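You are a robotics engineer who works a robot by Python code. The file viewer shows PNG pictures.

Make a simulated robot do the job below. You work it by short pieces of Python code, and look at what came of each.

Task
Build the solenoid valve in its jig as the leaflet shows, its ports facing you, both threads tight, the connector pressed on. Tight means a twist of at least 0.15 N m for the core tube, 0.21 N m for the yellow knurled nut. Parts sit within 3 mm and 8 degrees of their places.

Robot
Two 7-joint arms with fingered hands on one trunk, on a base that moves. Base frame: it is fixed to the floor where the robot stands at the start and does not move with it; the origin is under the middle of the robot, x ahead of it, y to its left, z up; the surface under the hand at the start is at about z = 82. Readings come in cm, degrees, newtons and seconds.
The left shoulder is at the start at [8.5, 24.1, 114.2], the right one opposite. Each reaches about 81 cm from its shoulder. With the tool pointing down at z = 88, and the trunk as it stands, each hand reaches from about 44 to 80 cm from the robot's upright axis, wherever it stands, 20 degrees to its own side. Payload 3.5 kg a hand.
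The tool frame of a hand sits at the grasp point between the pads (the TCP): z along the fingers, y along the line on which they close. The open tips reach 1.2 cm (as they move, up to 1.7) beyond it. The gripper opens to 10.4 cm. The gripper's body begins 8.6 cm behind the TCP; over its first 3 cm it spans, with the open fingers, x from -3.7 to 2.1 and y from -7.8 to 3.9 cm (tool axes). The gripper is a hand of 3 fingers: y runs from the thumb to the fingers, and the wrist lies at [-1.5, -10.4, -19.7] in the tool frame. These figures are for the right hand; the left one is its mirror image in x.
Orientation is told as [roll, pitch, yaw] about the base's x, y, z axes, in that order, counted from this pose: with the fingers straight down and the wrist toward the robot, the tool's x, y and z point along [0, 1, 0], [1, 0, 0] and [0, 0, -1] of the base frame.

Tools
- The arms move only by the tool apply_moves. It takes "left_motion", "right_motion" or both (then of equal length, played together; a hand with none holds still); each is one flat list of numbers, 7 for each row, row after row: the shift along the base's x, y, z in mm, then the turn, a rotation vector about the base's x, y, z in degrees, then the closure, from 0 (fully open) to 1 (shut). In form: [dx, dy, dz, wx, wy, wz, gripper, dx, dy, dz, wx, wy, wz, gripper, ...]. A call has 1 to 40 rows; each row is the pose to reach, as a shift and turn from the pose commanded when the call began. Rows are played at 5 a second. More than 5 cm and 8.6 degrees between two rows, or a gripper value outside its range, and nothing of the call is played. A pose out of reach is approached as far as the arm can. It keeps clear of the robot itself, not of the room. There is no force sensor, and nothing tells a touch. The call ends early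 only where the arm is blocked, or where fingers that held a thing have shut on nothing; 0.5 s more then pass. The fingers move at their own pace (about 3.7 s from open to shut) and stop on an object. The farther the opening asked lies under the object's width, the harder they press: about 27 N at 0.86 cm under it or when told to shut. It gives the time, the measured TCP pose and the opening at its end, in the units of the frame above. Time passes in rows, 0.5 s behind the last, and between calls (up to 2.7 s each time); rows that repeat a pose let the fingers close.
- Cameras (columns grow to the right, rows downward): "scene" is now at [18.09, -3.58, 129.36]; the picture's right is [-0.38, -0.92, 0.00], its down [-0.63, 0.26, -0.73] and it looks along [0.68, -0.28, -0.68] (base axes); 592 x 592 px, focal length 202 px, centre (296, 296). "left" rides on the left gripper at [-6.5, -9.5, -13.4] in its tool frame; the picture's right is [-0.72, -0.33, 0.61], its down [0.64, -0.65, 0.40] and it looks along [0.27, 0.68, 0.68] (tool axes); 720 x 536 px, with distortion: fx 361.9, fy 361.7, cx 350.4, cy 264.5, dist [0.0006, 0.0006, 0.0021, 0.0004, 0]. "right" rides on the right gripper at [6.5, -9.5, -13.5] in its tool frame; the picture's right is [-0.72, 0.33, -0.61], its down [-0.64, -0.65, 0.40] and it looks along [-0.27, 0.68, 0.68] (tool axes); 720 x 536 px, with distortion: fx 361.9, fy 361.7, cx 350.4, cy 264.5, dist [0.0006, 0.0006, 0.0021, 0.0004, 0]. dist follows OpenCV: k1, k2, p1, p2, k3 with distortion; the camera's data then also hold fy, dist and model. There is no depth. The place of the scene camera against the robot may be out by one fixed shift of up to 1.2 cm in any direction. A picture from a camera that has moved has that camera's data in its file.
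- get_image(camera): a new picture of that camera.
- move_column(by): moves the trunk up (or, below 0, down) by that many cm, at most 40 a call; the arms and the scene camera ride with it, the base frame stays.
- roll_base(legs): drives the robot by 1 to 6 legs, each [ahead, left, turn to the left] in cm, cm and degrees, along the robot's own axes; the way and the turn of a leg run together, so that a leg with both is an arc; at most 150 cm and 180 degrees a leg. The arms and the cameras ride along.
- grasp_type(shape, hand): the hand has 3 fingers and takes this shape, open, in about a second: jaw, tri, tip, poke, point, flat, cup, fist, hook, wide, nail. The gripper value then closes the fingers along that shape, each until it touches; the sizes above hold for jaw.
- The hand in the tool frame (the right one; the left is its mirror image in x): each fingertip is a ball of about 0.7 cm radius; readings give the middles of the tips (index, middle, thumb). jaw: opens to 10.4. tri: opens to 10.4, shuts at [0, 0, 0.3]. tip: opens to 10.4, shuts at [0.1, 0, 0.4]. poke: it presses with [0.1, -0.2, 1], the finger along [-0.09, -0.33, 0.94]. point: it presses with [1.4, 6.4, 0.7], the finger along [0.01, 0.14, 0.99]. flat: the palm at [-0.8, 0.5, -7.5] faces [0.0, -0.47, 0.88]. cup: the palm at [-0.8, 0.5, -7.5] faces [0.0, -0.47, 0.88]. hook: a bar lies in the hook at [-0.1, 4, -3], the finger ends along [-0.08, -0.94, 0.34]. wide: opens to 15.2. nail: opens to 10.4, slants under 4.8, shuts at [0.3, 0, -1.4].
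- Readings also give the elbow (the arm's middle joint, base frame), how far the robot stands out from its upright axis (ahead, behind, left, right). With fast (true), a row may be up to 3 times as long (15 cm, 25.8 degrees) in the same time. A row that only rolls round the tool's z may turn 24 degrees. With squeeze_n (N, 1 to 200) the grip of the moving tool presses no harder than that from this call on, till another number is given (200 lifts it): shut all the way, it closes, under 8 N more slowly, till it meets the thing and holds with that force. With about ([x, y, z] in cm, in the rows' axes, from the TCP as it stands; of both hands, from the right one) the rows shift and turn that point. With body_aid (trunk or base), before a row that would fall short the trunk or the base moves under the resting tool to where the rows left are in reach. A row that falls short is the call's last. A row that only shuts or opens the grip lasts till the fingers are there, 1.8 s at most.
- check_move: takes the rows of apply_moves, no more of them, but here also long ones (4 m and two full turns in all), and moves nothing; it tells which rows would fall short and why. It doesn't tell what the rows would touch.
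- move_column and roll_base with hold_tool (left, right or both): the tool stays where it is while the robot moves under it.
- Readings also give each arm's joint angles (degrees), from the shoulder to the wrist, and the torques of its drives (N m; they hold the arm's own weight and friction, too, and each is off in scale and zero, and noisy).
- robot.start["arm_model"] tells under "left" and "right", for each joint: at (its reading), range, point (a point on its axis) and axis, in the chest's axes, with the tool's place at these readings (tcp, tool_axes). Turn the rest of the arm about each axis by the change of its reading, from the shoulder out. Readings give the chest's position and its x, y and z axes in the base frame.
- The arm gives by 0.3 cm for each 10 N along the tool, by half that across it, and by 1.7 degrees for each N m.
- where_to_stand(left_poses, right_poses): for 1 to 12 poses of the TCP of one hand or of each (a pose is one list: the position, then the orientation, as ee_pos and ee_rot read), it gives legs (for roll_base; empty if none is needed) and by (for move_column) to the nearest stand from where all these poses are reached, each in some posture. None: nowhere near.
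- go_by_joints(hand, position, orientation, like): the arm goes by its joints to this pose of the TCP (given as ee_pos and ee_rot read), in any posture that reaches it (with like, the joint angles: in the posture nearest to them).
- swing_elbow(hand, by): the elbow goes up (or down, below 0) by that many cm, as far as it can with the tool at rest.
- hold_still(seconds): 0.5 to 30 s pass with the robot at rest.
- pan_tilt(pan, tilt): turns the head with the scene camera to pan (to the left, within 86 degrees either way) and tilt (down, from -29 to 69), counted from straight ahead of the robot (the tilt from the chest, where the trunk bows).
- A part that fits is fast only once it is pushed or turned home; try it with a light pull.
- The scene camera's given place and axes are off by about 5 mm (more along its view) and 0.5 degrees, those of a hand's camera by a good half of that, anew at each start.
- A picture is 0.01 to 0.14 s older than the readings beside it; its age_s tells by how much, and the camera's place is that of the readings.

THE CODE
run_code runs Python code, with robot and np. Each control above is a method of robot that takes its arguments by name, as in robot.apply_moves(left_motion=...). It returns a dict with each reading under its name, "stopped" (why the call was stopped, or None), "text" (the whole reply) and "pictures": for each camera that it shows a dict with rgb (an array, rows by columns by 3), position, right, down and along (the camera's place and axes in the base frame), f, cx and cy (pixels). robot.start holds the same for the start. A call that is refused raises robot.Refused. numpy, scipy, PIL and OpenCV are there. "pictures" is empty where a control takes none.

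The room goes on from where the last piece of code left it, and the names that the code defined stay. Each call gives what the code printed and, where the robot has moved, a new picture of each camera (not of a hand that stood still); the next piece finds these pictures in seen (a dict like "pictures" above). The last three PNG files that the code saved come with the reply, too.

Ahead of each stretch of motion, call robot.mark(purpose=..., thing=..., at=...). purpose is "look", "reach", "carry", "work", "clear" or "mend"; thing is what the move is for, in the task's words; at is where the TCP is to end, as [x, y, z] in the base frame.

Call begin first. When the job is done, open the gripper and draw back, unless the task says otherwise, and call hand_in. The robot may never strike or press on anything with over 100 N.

Request:
begin()

```text
The code runs in /workdir/runs/start0.
time: 0.0
left_ee_pos: [48.13, 10.57, 114.38]
left_ee_rot: [0.0, 0.0, -0.1]
left_gripper_width: 10.38
left_shape: jaw
left_fingertips: [[-0.55, 5.8, 0.3], [1.03, 5.94, 0.38], [0.04, -5.92, 0.16]]
left_joint angles: [107.4, 27.2, -56.9, 111.6, 70.0, -115.2, 72.1]
left_joint torques: [9.16, -0.93, 6.82, -0.89, -0.45, 0.34, 0.14]
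left_elbow: [35.75, 36.01, 119.08]
right_ee_pos: [43.36, -36.64, 114.82]
right_ee_rot: [-0.1, 0.0, 0.0]
right_gripper_width: 10.38
right_shape: jaw
right_fingertips: [[0.62, 5.76, 0.35], [-1.12, 5.87, 0.41], [-0.01, -5.9, 0.23]]
right_joint angles: [80.4, 65.2, -17.3, 118.3, 79.1, -115.2, 36.6]
right_joint torques: [8.02, 2.69, 3.31, -1.68, -0.35, 0.59, 0.03]
right_elbow: [22.28, -51.05, 112.44]
trunk travel left (down, up): [-24.0, 51.4]
robot x, y, heading: [0.1, 0.17, -0.1]
stands out: [55.8, 24.0, 42.8, 58.7]
chest position: [6.47, 0.02, 114.55]
chest axes: [[0.9836, 0.0, -0.1805], [0.0, 1.0, 0.0], [0.1805, 0.0, 0.9836]]
head pan, tilt: [-22.4, 43.1]
at 0 s; pictures: scene, right, left
```

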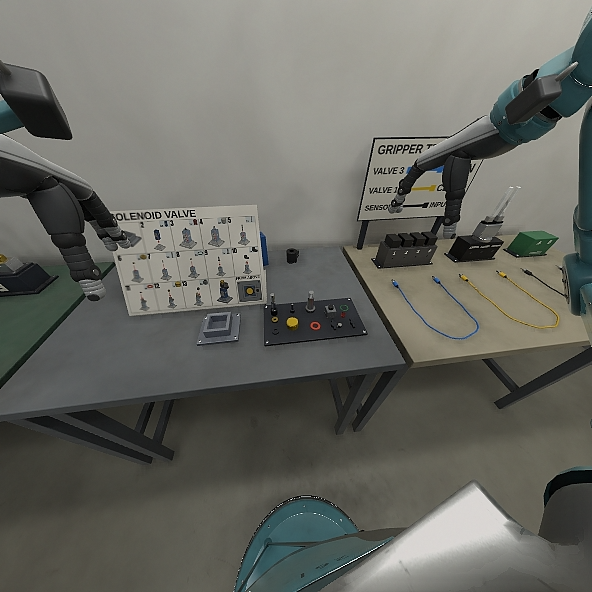

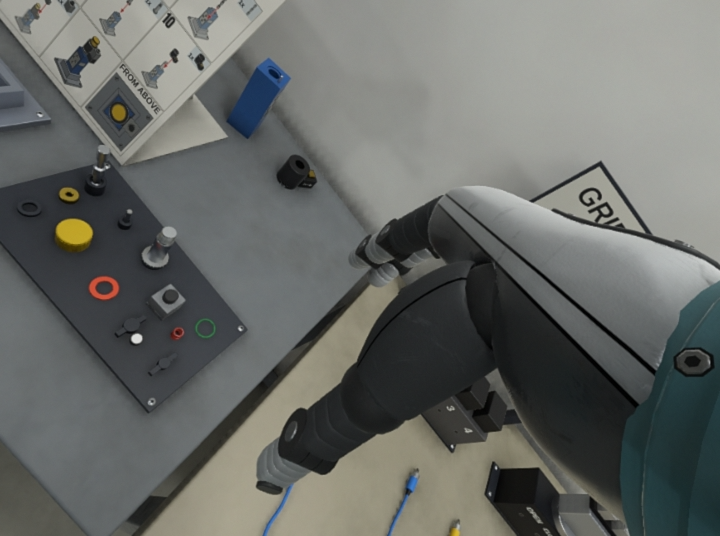

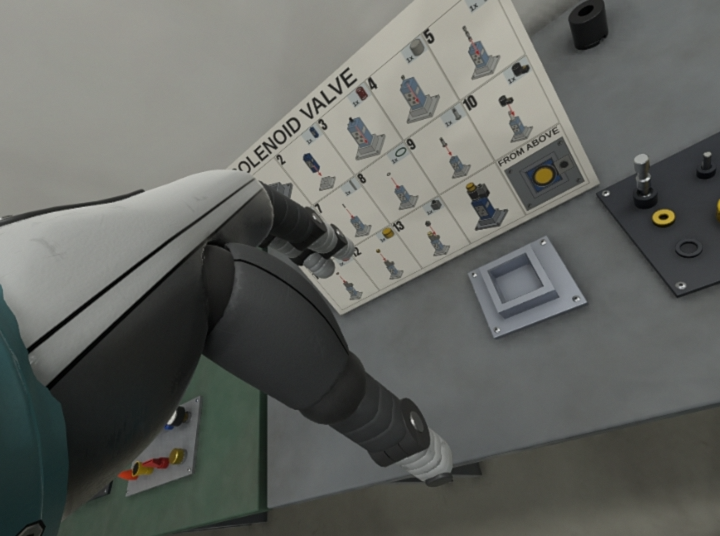

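```python
from PIL import Image
import cv2, json
S=robot.start
print(S.keys())
for k,p in S['pictures'].items():
    print(k,{a:(b if a!='rgb' else b.shape) for a,b in p.items()})
print(S['arm_model'])
def crop(p,box,s,name):
    im=Image.fromarray(np.asarray(p['rgb']).astype(np.uint8)).crop(box)
    im=im.resize((int(im.width*s),int(im.height*s)),Image.LANCZOS); im.save(name)
P0=S['pictures']
crop(P0['scene'],(100,195,280,325),7,'a.png')
crop(P0['left'],(230,0,610,320),3.5,'b.png')
crop(P0['right'],(0,0,340,420),3,'c.png')
```

```text
dict_keys(['stopped', 'text', 'time', 'left_ee_pos', 'left_ee_rot', 'left_gripper_width', 'left_shape', 'left_fingertips', 'left_joint angles', 'left_joint torques', 'left_elbow', 'right_ee_pos', 'right_ee_rot', 'right_gripper_width', 'right_shape', 'right_fingertips', 'right_joint angles', 'right_joint torques', 'right_elbow', 'trunk travel left (down, up)', 'robot x, y, heading', 'stands out', 'chest position', 'chest axes', 'head pan, tilt', 'pictures', 'arm_model'])
scene {'position': array([ 18.09,  -3.58, 129.36]), 'right': array([-0.3804, -0.9248,  0.    ]), 'down': array([-0.632 ,  0.2599, -0.7301]), 'along': array([ 0.6752, -0.2777, -0.6834]), 'f': 201.7, 'cx': 296.0, 'cy': 296.0, 'age_s': 0.044, 'rgb': (592, 592, 3)}
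right {'position': array([ 33.85, -30.16, 128.22]), 'right': array([ 0.3262, -0.7185,  0.6142]), 'down': array([-0.6522, -0.6414, -0.4039]), 'along': array([ 0.6842, -0.2689, -0.6779]), 'f': 361.9, 'cx': 350.4, 'cy': 264.5, 'fy': 361.7, 'dist': array([0.0006, 0.0006, 0.0021, 0.0004, 0.    ]), 'model': 'radial', 'age_s': 0.024, 'rgb': (536, 720, 3)}
left {'position': array([ 38.66,   4.3 , 127.95]), 'right': array([-0.3277, -0.7187, -0.6132]), 'down': array([-0.6525,  0.6416, -0.4033]), 'along': array([ 0.6833,  0.2679, -0.6792]), 'f': 361.9, 'cx': 350.4, 'cy': 264.5, 'fy': 361.7, 'dist': array([0.0006, 0.0006, 0.0021, 0.0004, 0.    ]), 'model': 'radial', 'age_s': 0.032, 'rgb': (536, 720, 3)}
{'left': {'at': [107.44, 27.24, -56.94, 111.64, 70.04, -115.17, 72.11], 'range': [[-66.0, 170.0], [-23.0, 147.0], [-147.0, 147.0], [2.0, 144.0], [-164.0, 164.0], [-115.0, 115.0], [-172.0, 172.0]], 'point': [[2.0, 17.35, 0.0], [2.0, 24.05, 0.0], [9.67, 28.19, 2.41], [28.16, 35.72, 9.86], [29.53, 28.47, 15.63], [27.17, 12.17, 24.96], [31.22, 12.17, 21.23]], 'axis': [[0.0, -1.0, 0.0], [-0.2997, 0.0, 0.954], [-0.8482, -0.4577, -0.2665], [0.4894, -0.4851, -0.7247], [0.1246, 0.8614, -0.4924], [-0.6442, -0.3072, -0.7004], [-0.736, -0.0002, 0.677]], 'slides': [False, False, False, False, False, False, False], 'tcp': [41.01, 10.66, 7.44], 'tool_axes': [[-0.0002, 1.0, 0.0001], [0.9836, 0.0002, 0.1804], [0.1804, 0.0001, -0.9836]]}, 'right': {'at': [80.41, 65.18, -17.33, 118.3, 79.1, -115.17, 36.6], 'range': [[-66.0, 170.0], [-23.0, 147.0], [-147.0, 147.0], [2.0, 144.0], [-164.0, 164.0], [-115.0, 115.0], [-172.0, 172.0]], 'point': [[2.0, -17.35, 0.0], [2.0, -24.05, 0.0], [5.75, -32.26, -0.63], [15.71, -51.07, 0.46], [18.93, -48.38, 8.83], [22.31, -38.15, 24.4], [26.35, -38.15, 20.68]], 'axis': [[0.0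, -1.0, 0.0], [-0.1666, 0.0, -0.986], [0.4139, -0.9076, -0.07], [-0.8047, -0.4007, 0.4381], [0.1786, 0.5404, 0.8223], [0.4039, -0.8023, 0.4395], [0.7361, -0.0002, -0.6769]], 'slides': [False, False, False, False, False, False, False], 'tcp': [36.14, -36.65, 6.88], 'tool_axes': [[-0.0005, 1.0, -0.0008], [0.9836, 0.0006, 0.1805], [0.1805, -0.0007, -0.9836]]}}
at 0 s; pictures: a.png, b.png, c.png
```

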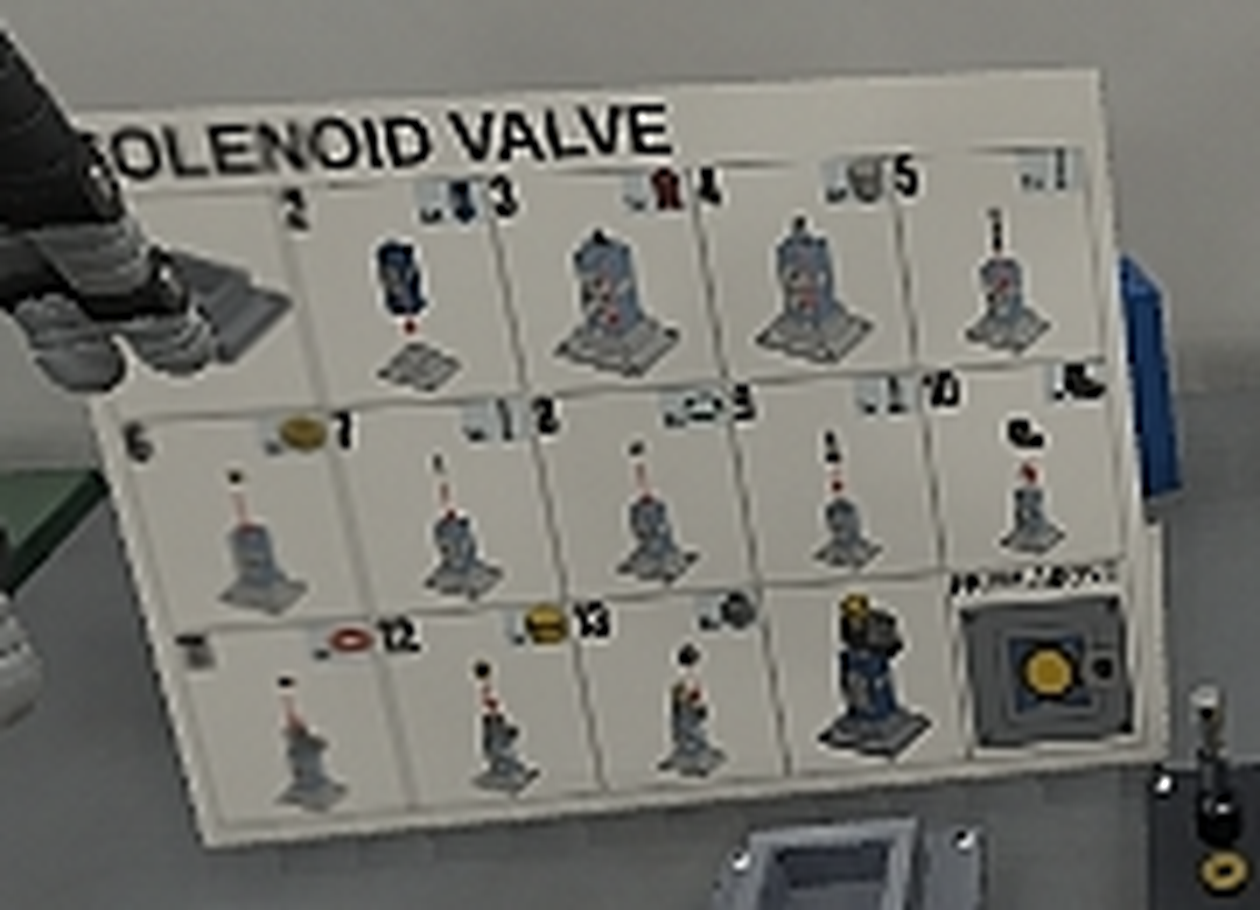

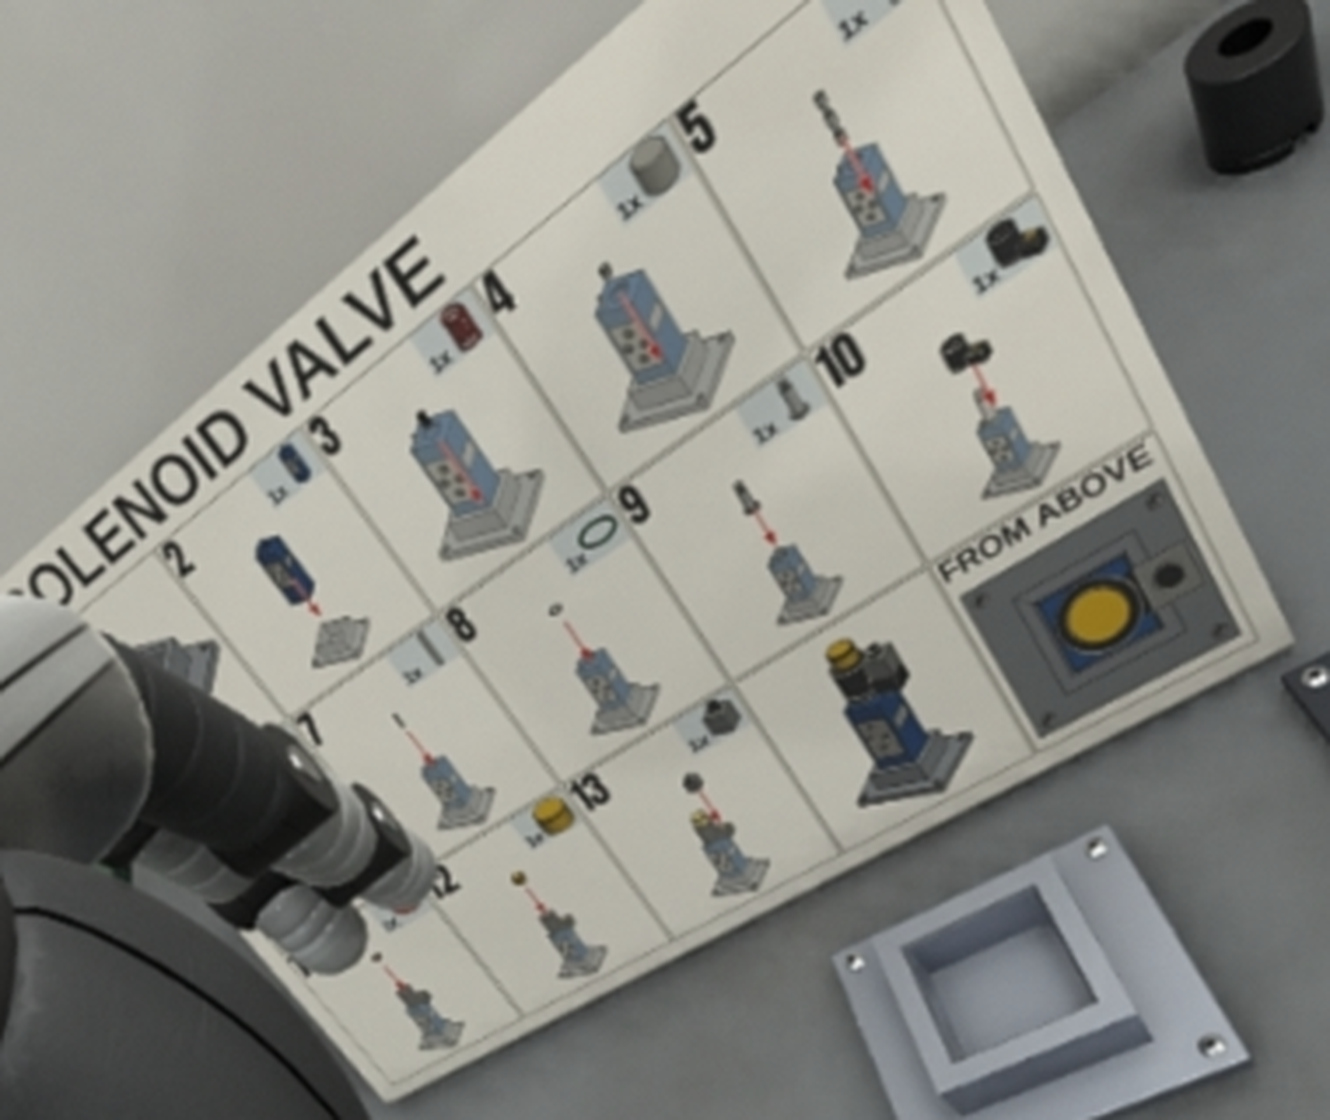

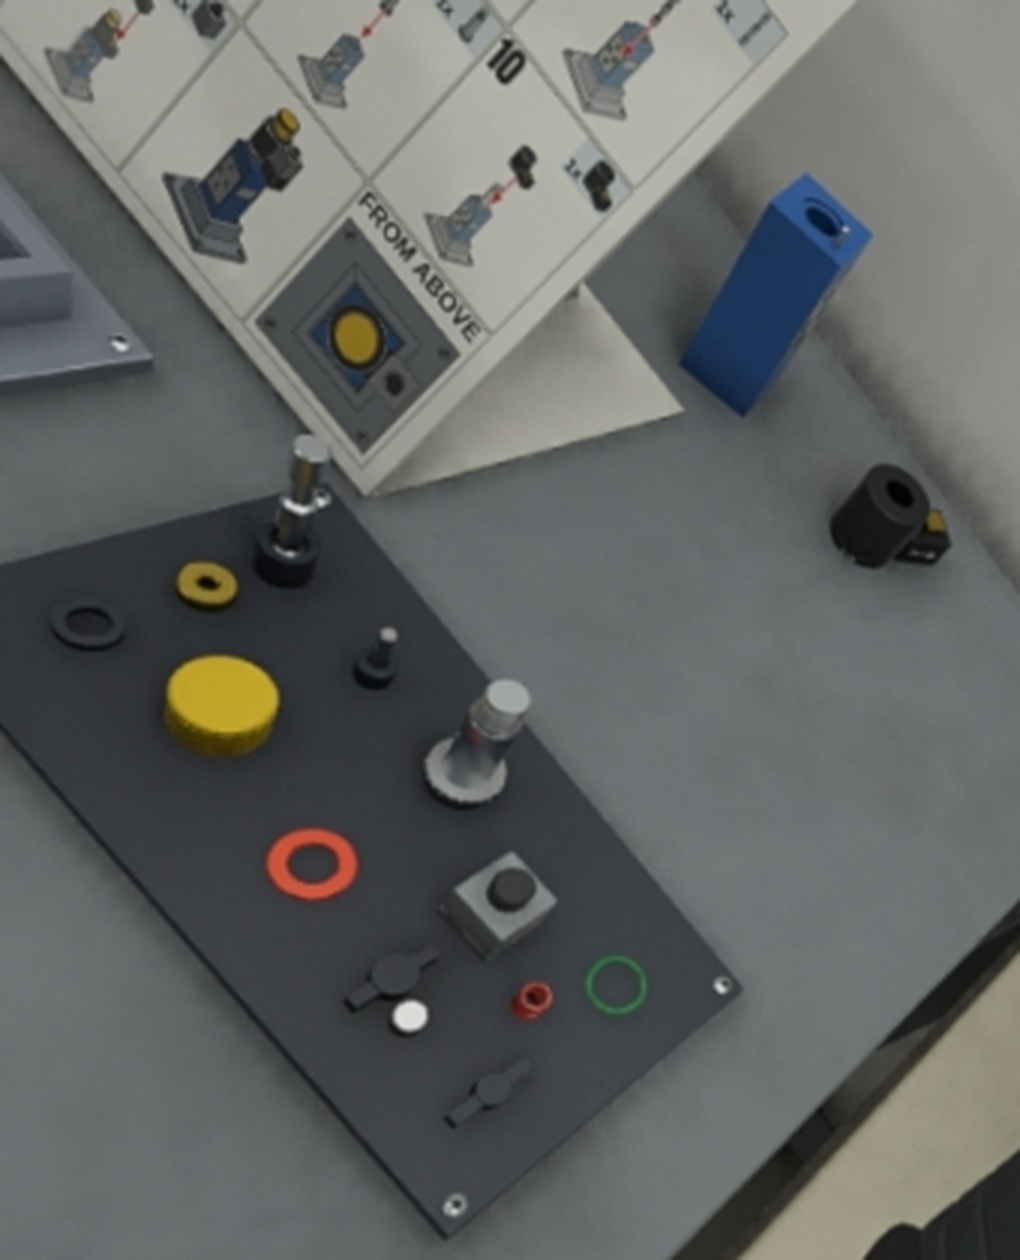

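```python
def grab(cam,n=6):
    acc=None
    for i in range(n):
        r=robot.get_image(camera=cam); p=r['pictures'][cam]
        a=np.asarray(p['rgb']).astype(float)
        acc=a if acc is None else acc+a
    q=dict(p); q['rgb']=np.clip(acc/n+0.5,0,255).astype(np.uint8)
    return q
import time
t=time.time()
A={c:grab(c) for c in ['scene','left','right']}
print(time.time()-t, robot.get_image(camera='scene')['text'])
def ray(p,u,v):
    fx=p['f']; fy=p.get('fy',fx)
    x=(u-p['cx'])/fx; y=(v-p['cy'])/fy
    if 'dist' in p:
        K=np.array([[fx,0,p['cx']],[0,fy,p['cy']],[0,0,1]])
        x,y=cv2.undistortPoints(np.array([[[u,v]]],float),K,np.asarray(p['dist'],float))[0,0]
    d=p['along']+x*p['right']+y*p['down']
    return np.asarray(p['position'],float),d/np.linalg.norm(d)
def onz(p,u,v,z):
    o,d=ray(p,u,v); return o+d*(z-o[2])/d[2]
def proj(p,X):
    X=np.atleast_2d(np.asarray(X,float))-p['position']
    x=X@p['right']/(X@p['along']); y=X@p['down']/(X@p['along'])
    if 'dist' in p:
        k1,k2,p1,p2,k3=p['dist']; r2=x*x+y*y; c=1+k1*r2+k2*r2*r2
        x,y=x*c+2*p1*x*y+p2*(r2+2*x*x), y*c+p1*(r2+2*y*y)+2*p2*x*y
    return np.stack([p['cx']+p['f']*x,p['cy']+p.get('fy',p['f'])*y],-1)
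def tri(*obs):
    M=np.zeros((3,3)); b=np.zeros(3); rs=[]
    for p,u,v in obs:
        o,d=ray(p,u,v); Q=np.eye(3)-np.outer(d,d); M+=Q; b+=Q@o; rs.append((Q,o))
    X=np.linalg.solve(M,b)
    return X.round(2),[round(float(np.linalg.norm(Q@(X-o))),2) for Q,o in rs]
crop(A['right'],(0,130,260,420),5,'a.png')
crop(A['right'],(210,40,330,200),8,'b.png')
crop(A['scene'],(190,225,380,355),7,'c.png')
```

```text
9.704970359802246 taken
at 0 s; pictures: a.png, b.png, c.png
```

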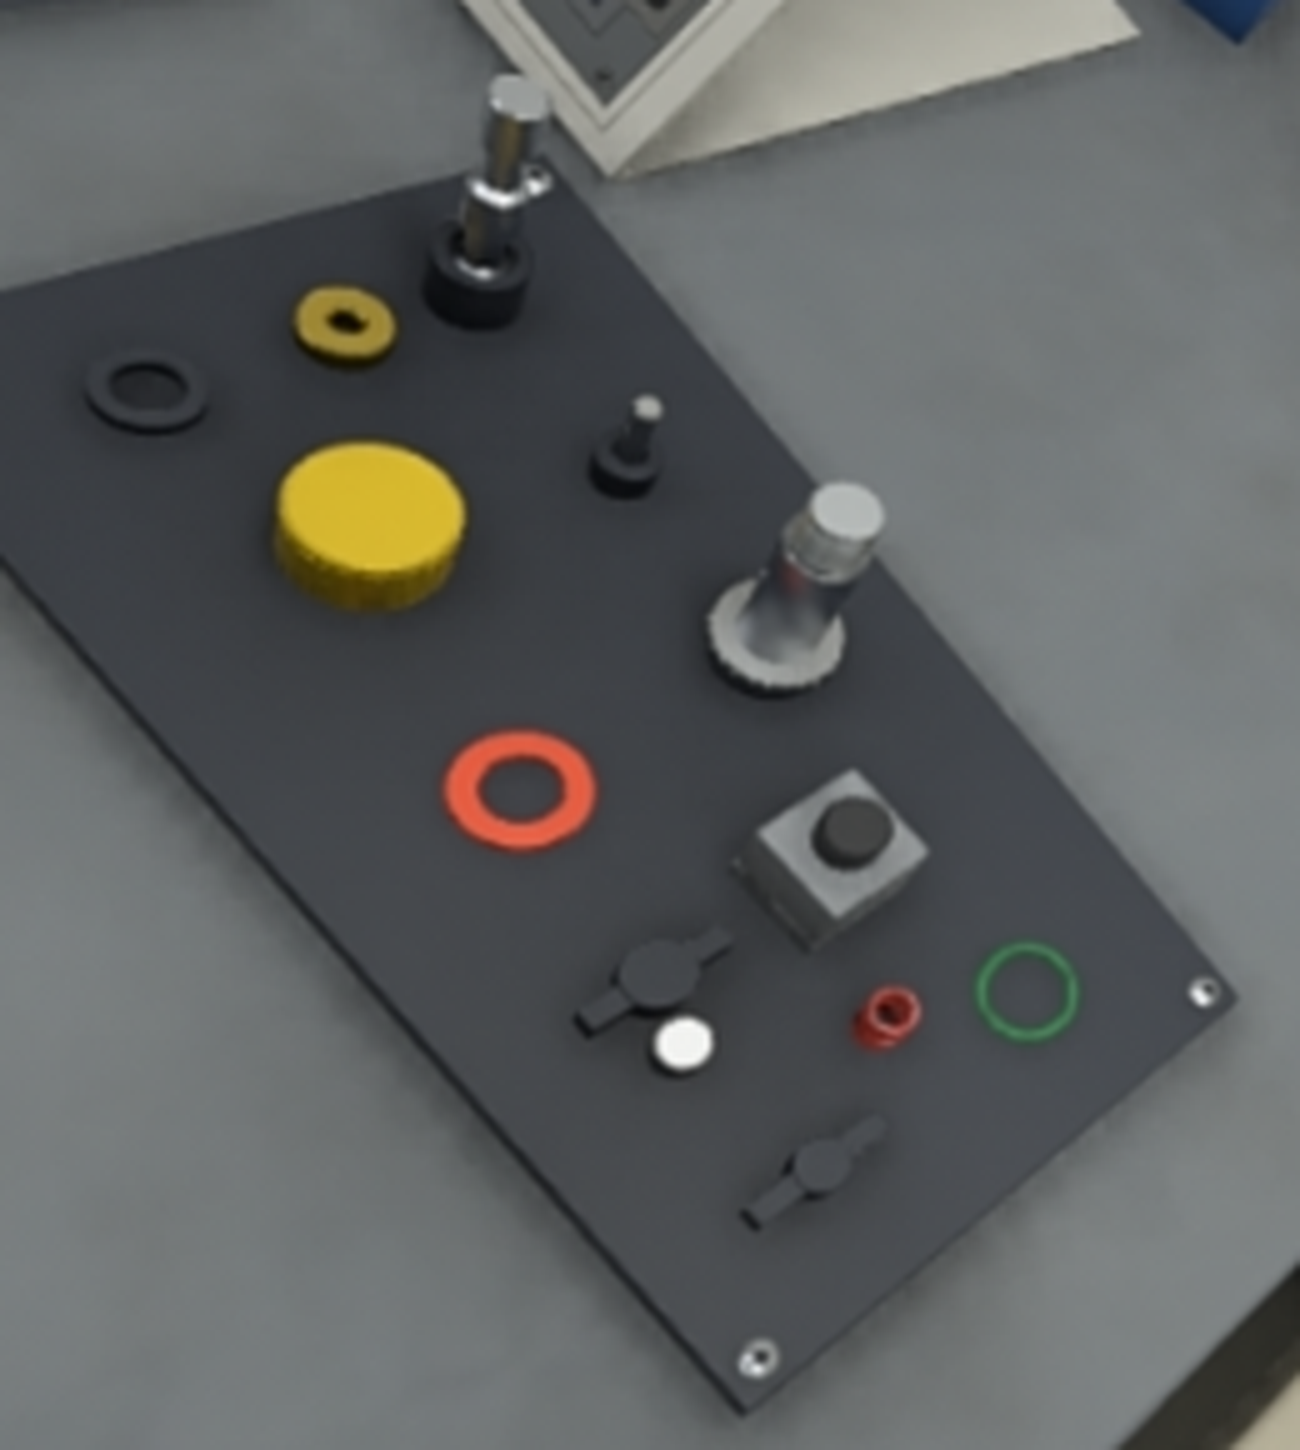

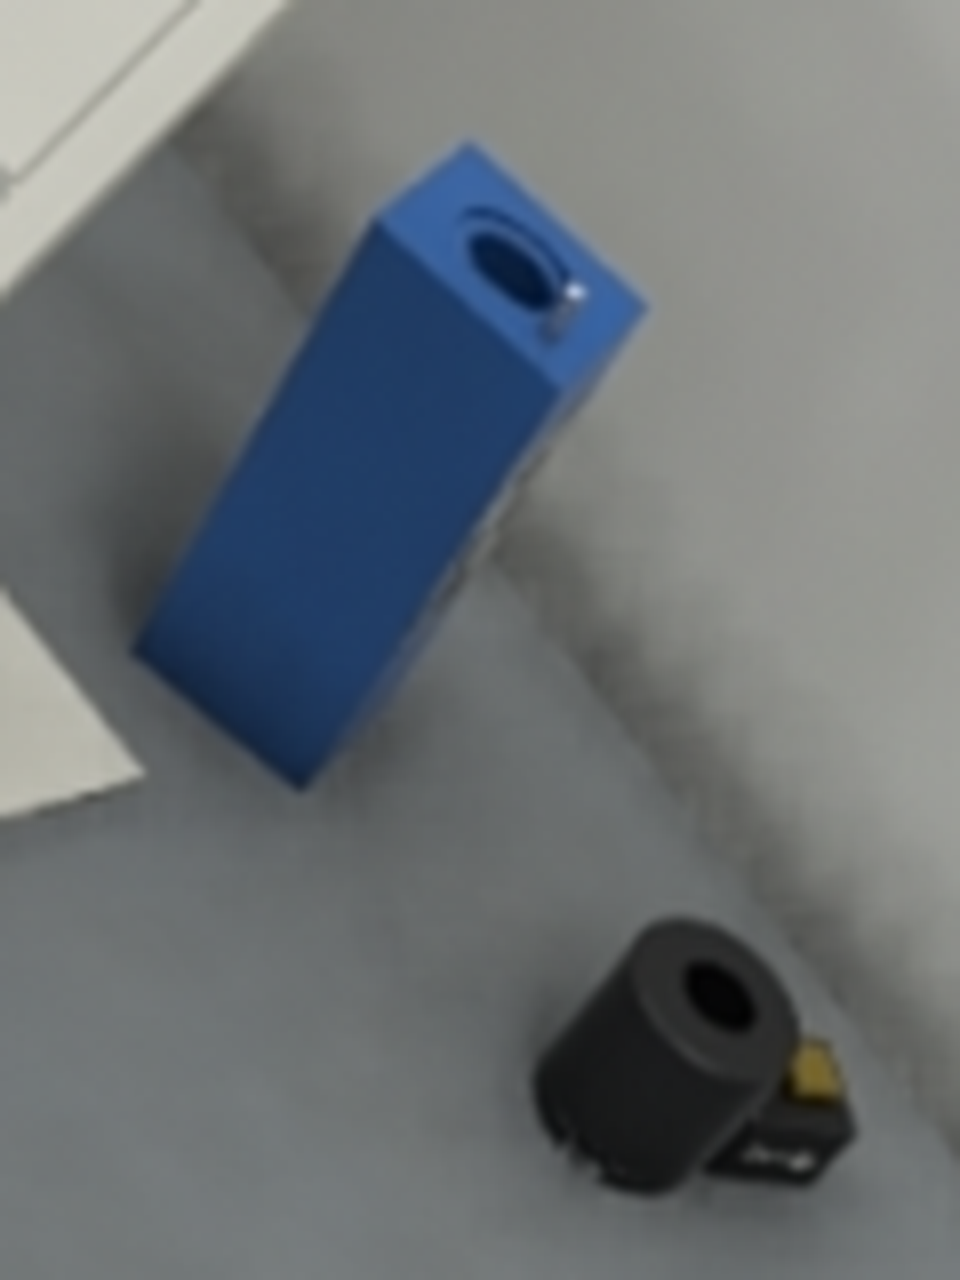

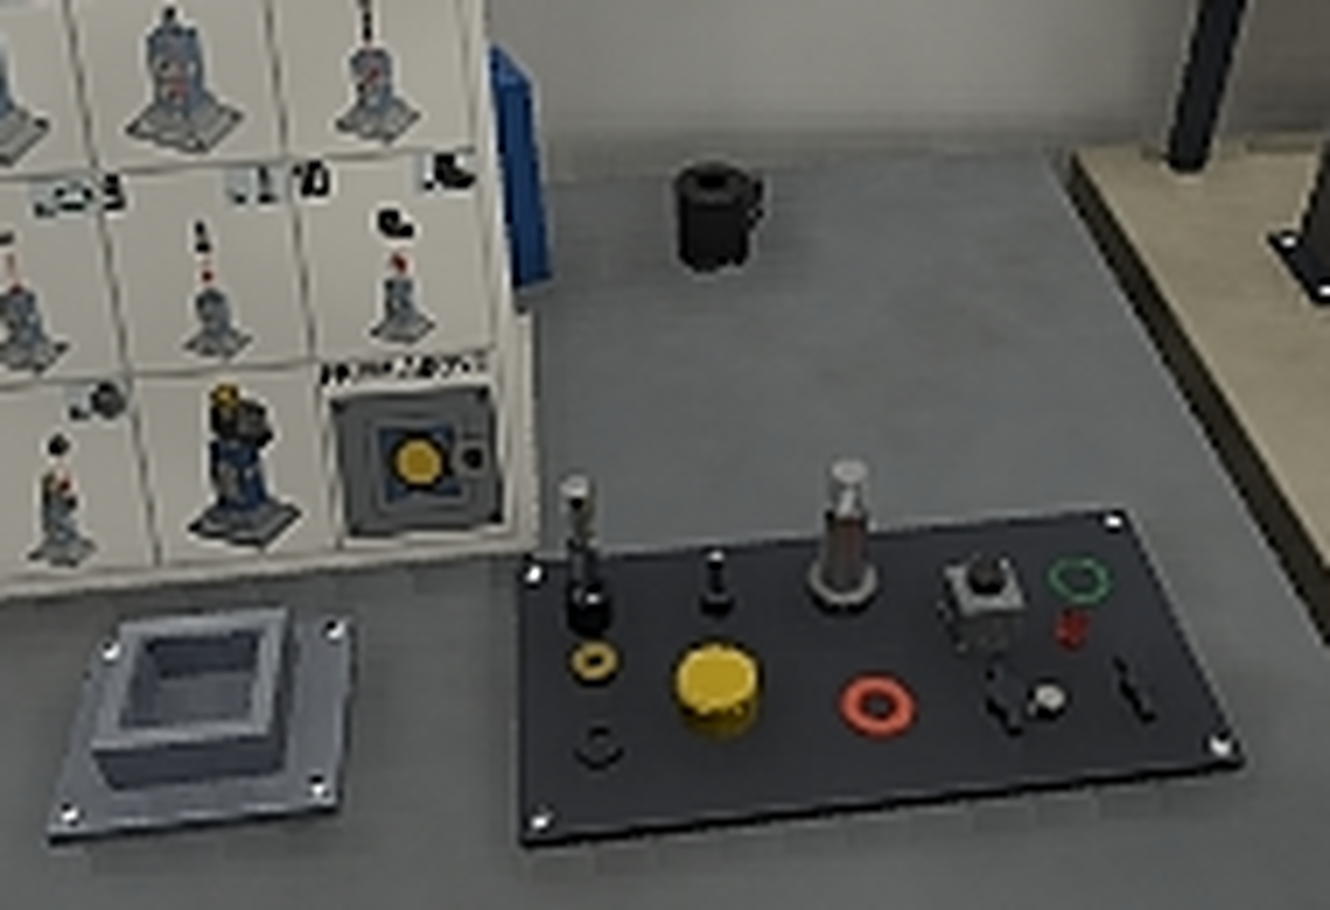

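```python
R=lambda x,y:(A['right'],x/5-0.5,130+y/5-0.5)
Rb=lambda x,y:(A['right'],210+x/8-0.5,40+y/8-0.5)
Sc=lambda x,y:(A['scene'],190+x/7-0.5,225+y/7-0.5)
L=lambda x,y:(A['left'],x,y)
pts={
'screw far left':[R(537,181),Sc(533,573),L(606,193)],
'screw far right':[R(1203,992),Sc(1113,521)],
'screw near right':[R(758,1359),Sc(1221,747)],
'screw near left':[Sc(540,822),L(681,286)],
'spool top':[R(518,96),Sc(577,487),L(642,158)],
'brass':[R(345,321),Sc(594,660),L(663,216)],
'pin top':[R(648,407),Sc(716,556),L(707,154)],
'nut':[R(372,506),Sc(717,680)],
'tube top':[R(847,512),Sc(849,470)],
'red washer':[R(521,790),Sc(877,705)],
'conn top':[R(856,828),Sc(988,570)],
'oring':[R(1027,990),Sc(1080,580)],
'spring top':[R(894,1010),Sc(1074,620)],
'white':[R(683,1043),Sc(1049,697)],
'coil top':[Rb(719,995),Sc(712,182),L(586,11)],
'leaflet corner':[R(612,178),Sc(540,556),L(599,184)],
'jig fr screw':[(A['right'],40,114.5),Sc(336,631),L(543.5,242)],
'jig nr screw':[Sc(319,789),L(576.5,299)],
'jig nl screw':[Sc(70,815),L(496.5,330)],
'jig fl screw':[Sc(111,651),L(474,274.5)],
}
for k,o in pts.items(): print(k,*tri(*o))
for n,(x,y) in {'body bl':(133,652),'body br':(302,792),'stand rear':(146,773),'coilbase':(620,1110)}.items(): print(n,onz(*Rb(x,y),82).round(2))
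print('table edge',onz(A['scene'],406,363,82),onz(A['scene'],10,412,82),onz(A['scene'],340,247,82))
# rectify leaflet
def rect(p,O,U,V,w,h,s):
    xs,ys=np.meshgrid((np.arange(int(w*s))+.5)/s,(np.arange(int(h*s))+.5)/s)
    X=np.asarray(O)+xs[...,None]*np.asarray(U)+ys[...,None]*np.asarray(V)
    uv=proj(p,X.reshape(-1,3)).reshape(xs.shape+(2,)).astype(np.float32)
    return cv2.remap(np.asarray(p['rgb']),uv[...,0],uv[...,1],cv2.INTER_CUBIC)
print(tri((A['scene'],100+905/7,195+178/7),(A['left'],230+696/3.5,128/3.5)))
print(tri((A['scene'],100+208/7,195+848/7),(A['left'],230+388/3.5,1102/3.5)))
print(tri((A['scene'],100+667/7,195+107/7),(A['left'],230+416/3.5,240/3.5)))
```

```text
screw far left [ 64.18 -11.83  82.14] [0.11, 0.18, 0.28]
screw far right [ 56.52 -38.16  82.66] [0.25, 0.25]
screw near right [ 43.66 -34.84  82.54] [0.37, 0.37]
screw near left [51.43 -8.5  81.24] [0.18, 0.18]
spool top [ 60.22 -13.42  90.35] [0.13, 0.15, 0.27]
brass [ 57.44 -12.67  82.93] [0.13, 0.2, 0.31]
pin top [ 58.88 -18.84  85.58] [0.13, 0.24, 0.29]
nut [ 53.41 -16.7   84.12] [0.18, 0.18]
tube top [ 57.01 -24.19  90.15] [0.08, 0.08]
red washer [ 50.83 -22.89  82.52] [0.18, 0.18]
conn top [ 52.89 -28.85  86.38] [0.2, 0.2]
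oring [ 53.63 -34.45  82.88] [0.27, 0.27]
spring top [ 50.92 -32.23  83.9 ] [0.29, 0.29]
white [ 47.9  -29.23  83.48] [0.27, 0.27]
coil top [ 86.62 -29.51  86.5 ] [0.21, 0.15, 0.31]
leaflet corner [ 66.12 -12.54  81.39] [0.15, 0.35, 0.35]
jig fr screw [64.04 -2.79 82.11] [0.13, 0.19, 0.31]
jig nr screw [56.2  -0.59 81.49] [0.18, 0.18]
jig nl screw [58.75  8.85 81.44] [0.2, 0.2]
jig fl screw [67.01  6.58 81.68] [0.24, 0.24]
body bl [ 86.61 -15.34  82.  ]
body br [ 86.99 -19.76  82.  ]
stand rear [ 83.99 -17.5   82.  ]
coilbase [ 86.35 -29.46  82.  ]
table edge [ 31.27661633 -39.16540835  82.        ] [54.62520459 47.20552552 82.        ] [ 87.88548945 -54.36045053  82.        ]
(array([ 81.5 ,  -7.9 , 104.48]), [0.18, 0.18])
(array([79.06, 29.82, 79.57]), [0.21, 0.21])
(array([ 86.05,   0.8 , 107.04]), [0.06, 0.06])
at 0 s; pictures: none, as the robot has not moved
```

```python
th=np.radians(-15.3); ex=np.array([np.cos(th),np.sin(th),0]); ey=np.array([-np.sin(th),np.cos(th),0]); ez=np.array([0,0,1.])
up=ex*0.5+ez*0.866
C=np.array([66.1,-12.5,81.6])
O=C+ey*36+up*29
im=rect(A['left'],O,-ey,-up,37,30,42); Image.fromarray(im).save('a.png')
im=rect(A['right'],C+ey*26+up*29,-ey,-up,27,30,42); Image.fromarray(im).save('b.png')
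```

```text
at 0 s; pictures: a.png, b.png
```

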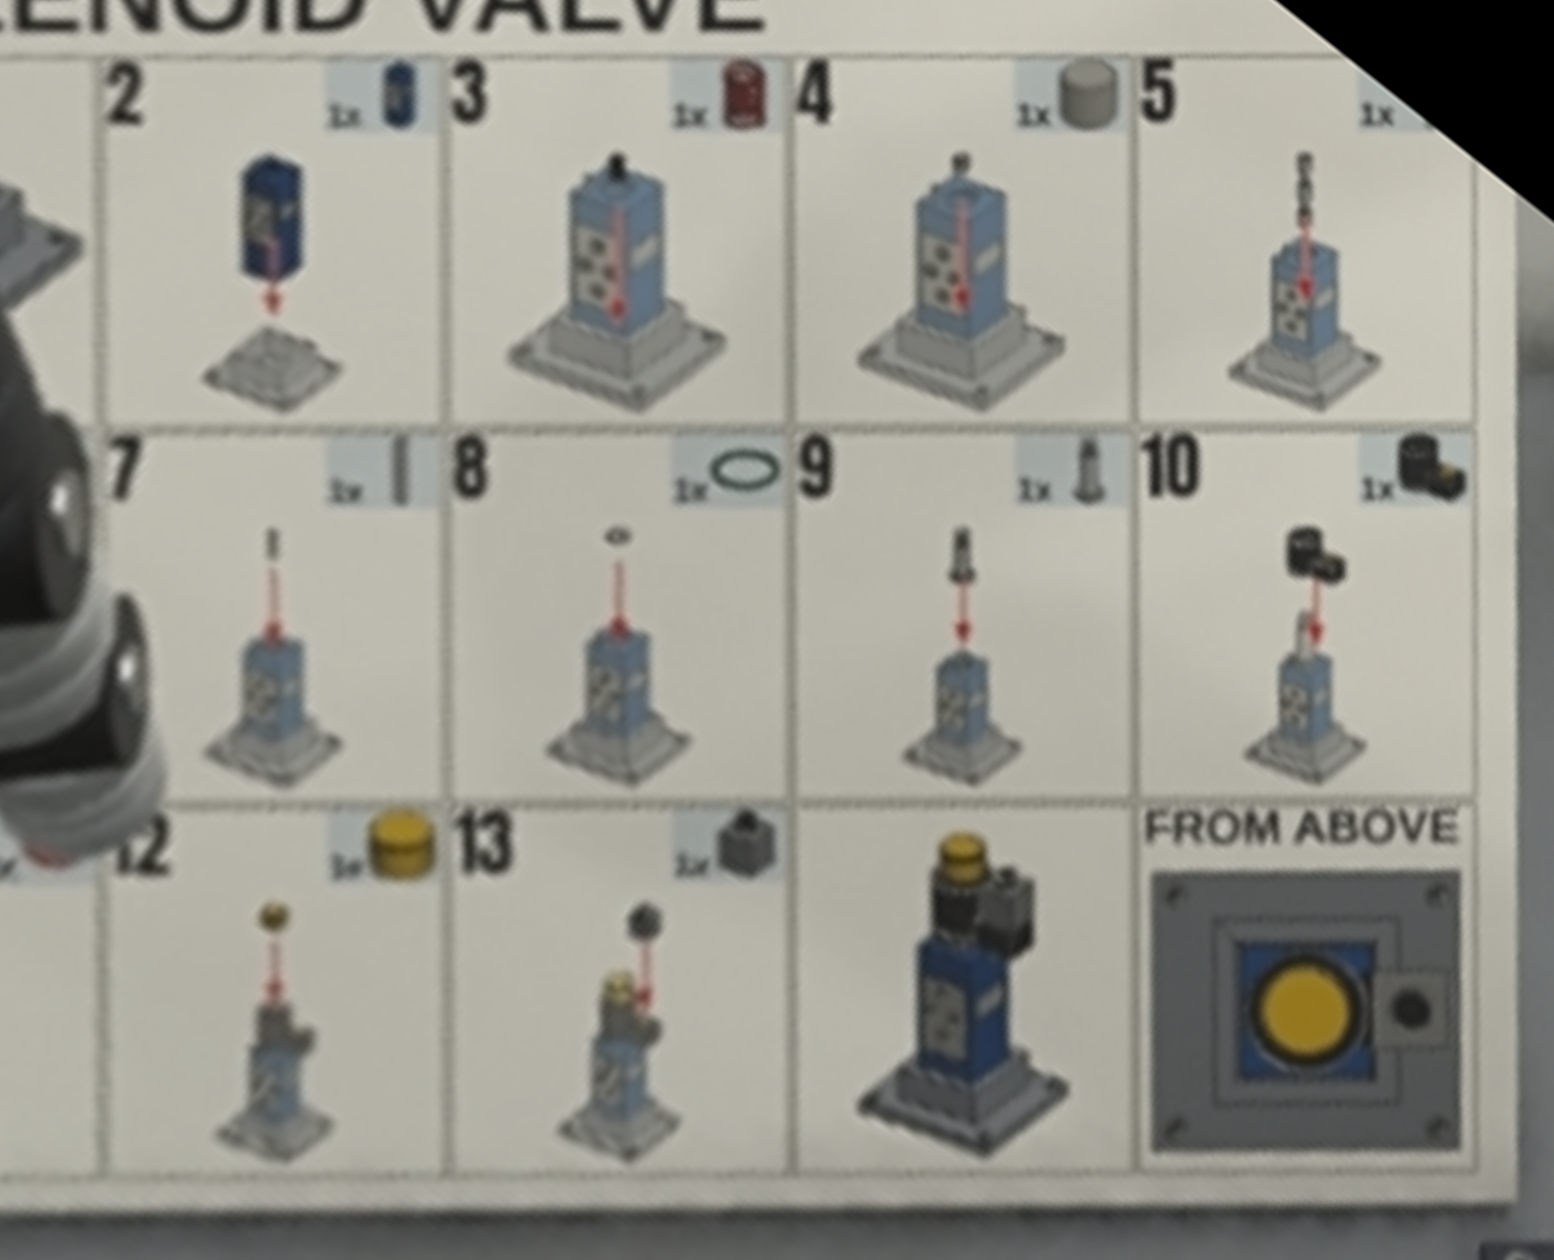

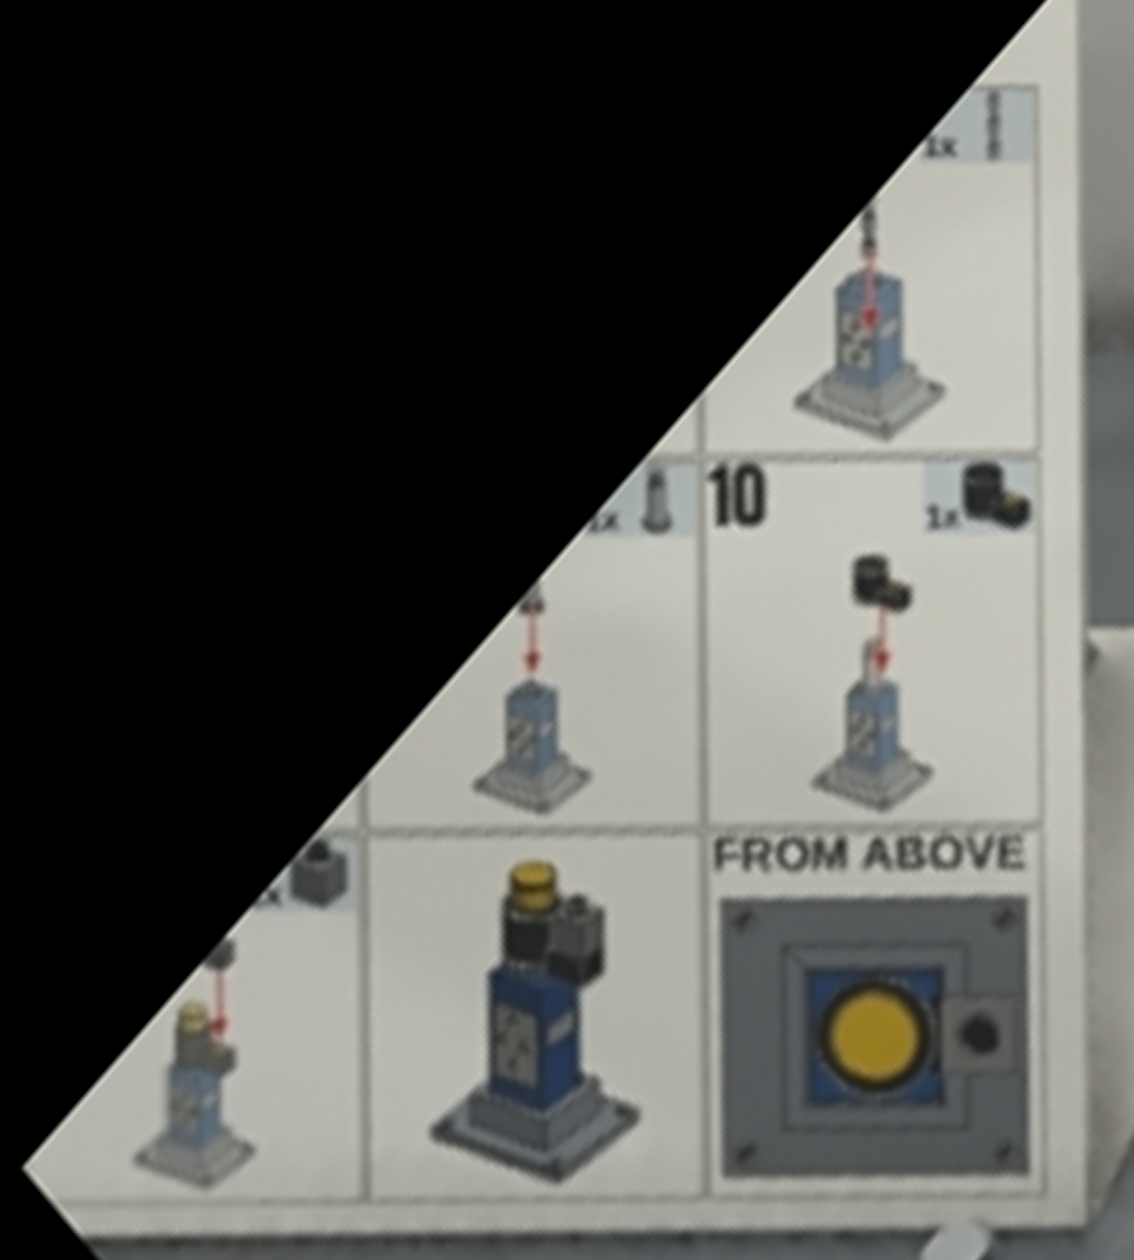

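```python
for z in (91.5,92,92.5,93,93.5):
    print(z,[onz(*Rb(x,y),z).round(2)[:2] for x,y in [(378,215),(470,141),(649,308),(558,392),(550,340)]])
for z in (81.5,82):
    print(z,[onz(*Rb(x,y),z).round(2)[:2] for x,y in [(133,652),(302,792),(712,1172),(812,1185)]])
crop(A['right'],(235,50,300,140),14,'a.png')
crop(A['scene'],(250,222,310,272),18,'b.png')
from scipy.spatial.transform import Rotation as Rot
R0=np.array([[0,1,0],[1,0,0],[0,0,-1.]]).T
def Rtool(rpy): return Rot.from_euler('xyz',rpy,degrees=True).as_matrix()@R0
AM=S['arm_model']
def fk(hand,q):
    m=AM[hand]; T=np.eye(4); pts=[]
    for i in range(7):
        a=np.array(m['axis'][i]); a=a/np.linalg.norm(a); p=np.array(m['point'][i])
        pts.append(T[:3,:3]@p+T[:3,3])
        Rm=Rot.from_rotvec(a*np.radians(q[i]-m['at'][i])).as_matrix()
        Ti=np.eye(4); Ti[:3,:3]=Rm; Ti[:3,3]=p-Rm@p; T=T@Ti
    return T[:3,:3]@np.array(m['tcp'])+T[:3,3], T[:3,:3]@np.array(m['tool_axes']).T, np.array(pts)
for yaw in (-90,-60,-15,5,45,95,140,185):
    r=robot.where_to_stand(right_poses=[[89.5,-17.5,91,0,0,yaw]])
    print(yaw,r['text'])
for yaw in (-135,-105,-60,-15,5,45,75,140,165):
    r=robot.where_to_stand(right_poses=[[61.5,3,92,0,0,yaw]])
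    print('jig',yaw,r['text'])
```

```text
91.5 [array([ 91.03, -14.04]), array([ 95.66, -13.61]), array([ 96.11, -18.46]), array([ 91.1 , -18.82]), array([ 92.31, -17.88])]
92 [array([ 90.26, -14.26]), array([ 94.82, -13.84]), array([ 95.26, -18.61]), array([ 90.32, -18.98]), array([ 91.51, -18.05])]
92.5 [array([ 89.48, -14.47]), array([ 93.98, -14.06]), array([ 94.41, -18.77]), array([ 89.54, -19.13]), array([ 90.72, -18.21])]
93 [array([ 88.7 , -14.69]), array([ 93.14, -14.29]), array([ 93.56, -18.93]), array([ 88.76, -19.29]), array([ 89.92, -18.38])]
93.5 [array([ 87.92, -14.91]), array([ 92.29, -14.51]), array([ 92.72, -19.09]), array([ 87.98, -19.44]), array([ 89.12, -18.55])]
81.5 [array([ 87.18, -15.18]), array([ 87.57, -19.64]), array([ 87.52, -31.97]), array([ 89.69, -33.99])]
82 [array([ 86.61, -15.34]), array([ 86.99, -19.76]), array([ 86.94, -31.95]), array([ 89.09, -33.95])]
-90 legs: [[30.0, 0.0, 0.0], [0.0, 0.0, 15.0]]
by: 0.0
-60 legs: [[30.0, 7.5, 0.0]]
by: 0.0
-15 legs: [[30.0, 0.0, 0.0]]
by: 0.0
5 legs: [[30.0, 0.0, 0.0]]
by: 0.0
45 legs: [[30.0, 0.0, 0.0]]
by: 0.0
95 legs: [[30.0, 0.0, 0.0], [0.0, 0.0, 30.0]]
by: 0.0
140 legs: [[30.0, -7.5, 0.0], [0.0, 0.0, 60.0]]
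by: 0.0
185 legs: [[30.0, 0.0, 0.0], [0.0, 0.0, 60.0]]
by: 0.0
jig -135 legs: [[22.5, 7.5, 0.0]]
by: 0.0
jig -105 legs: [[15.0, 15.0, 0.0]]
by: 0.0
jig -60 legs: [[7.5, 7.5, 0.0]]
by: -10.0
jig -15 legs: [[7.5, 0.0, 0.0]]
by: 0.0
jig 5 legs: []
by: -10.0
jig 45 legs: [[7.5, 0.0, 0.0]]
by: 0.0
jig 75 legs: [[7.5, 7.5, 0.0]]
by: 0.0
jig 140 legs: [[15.0, 7.5, 0.0]]
by: -10.0
jig 165 legs: [[22.5, 7.5, 0.0]]
by: 0.0
at 0 s; pictures: scene, a.png, b.png
```

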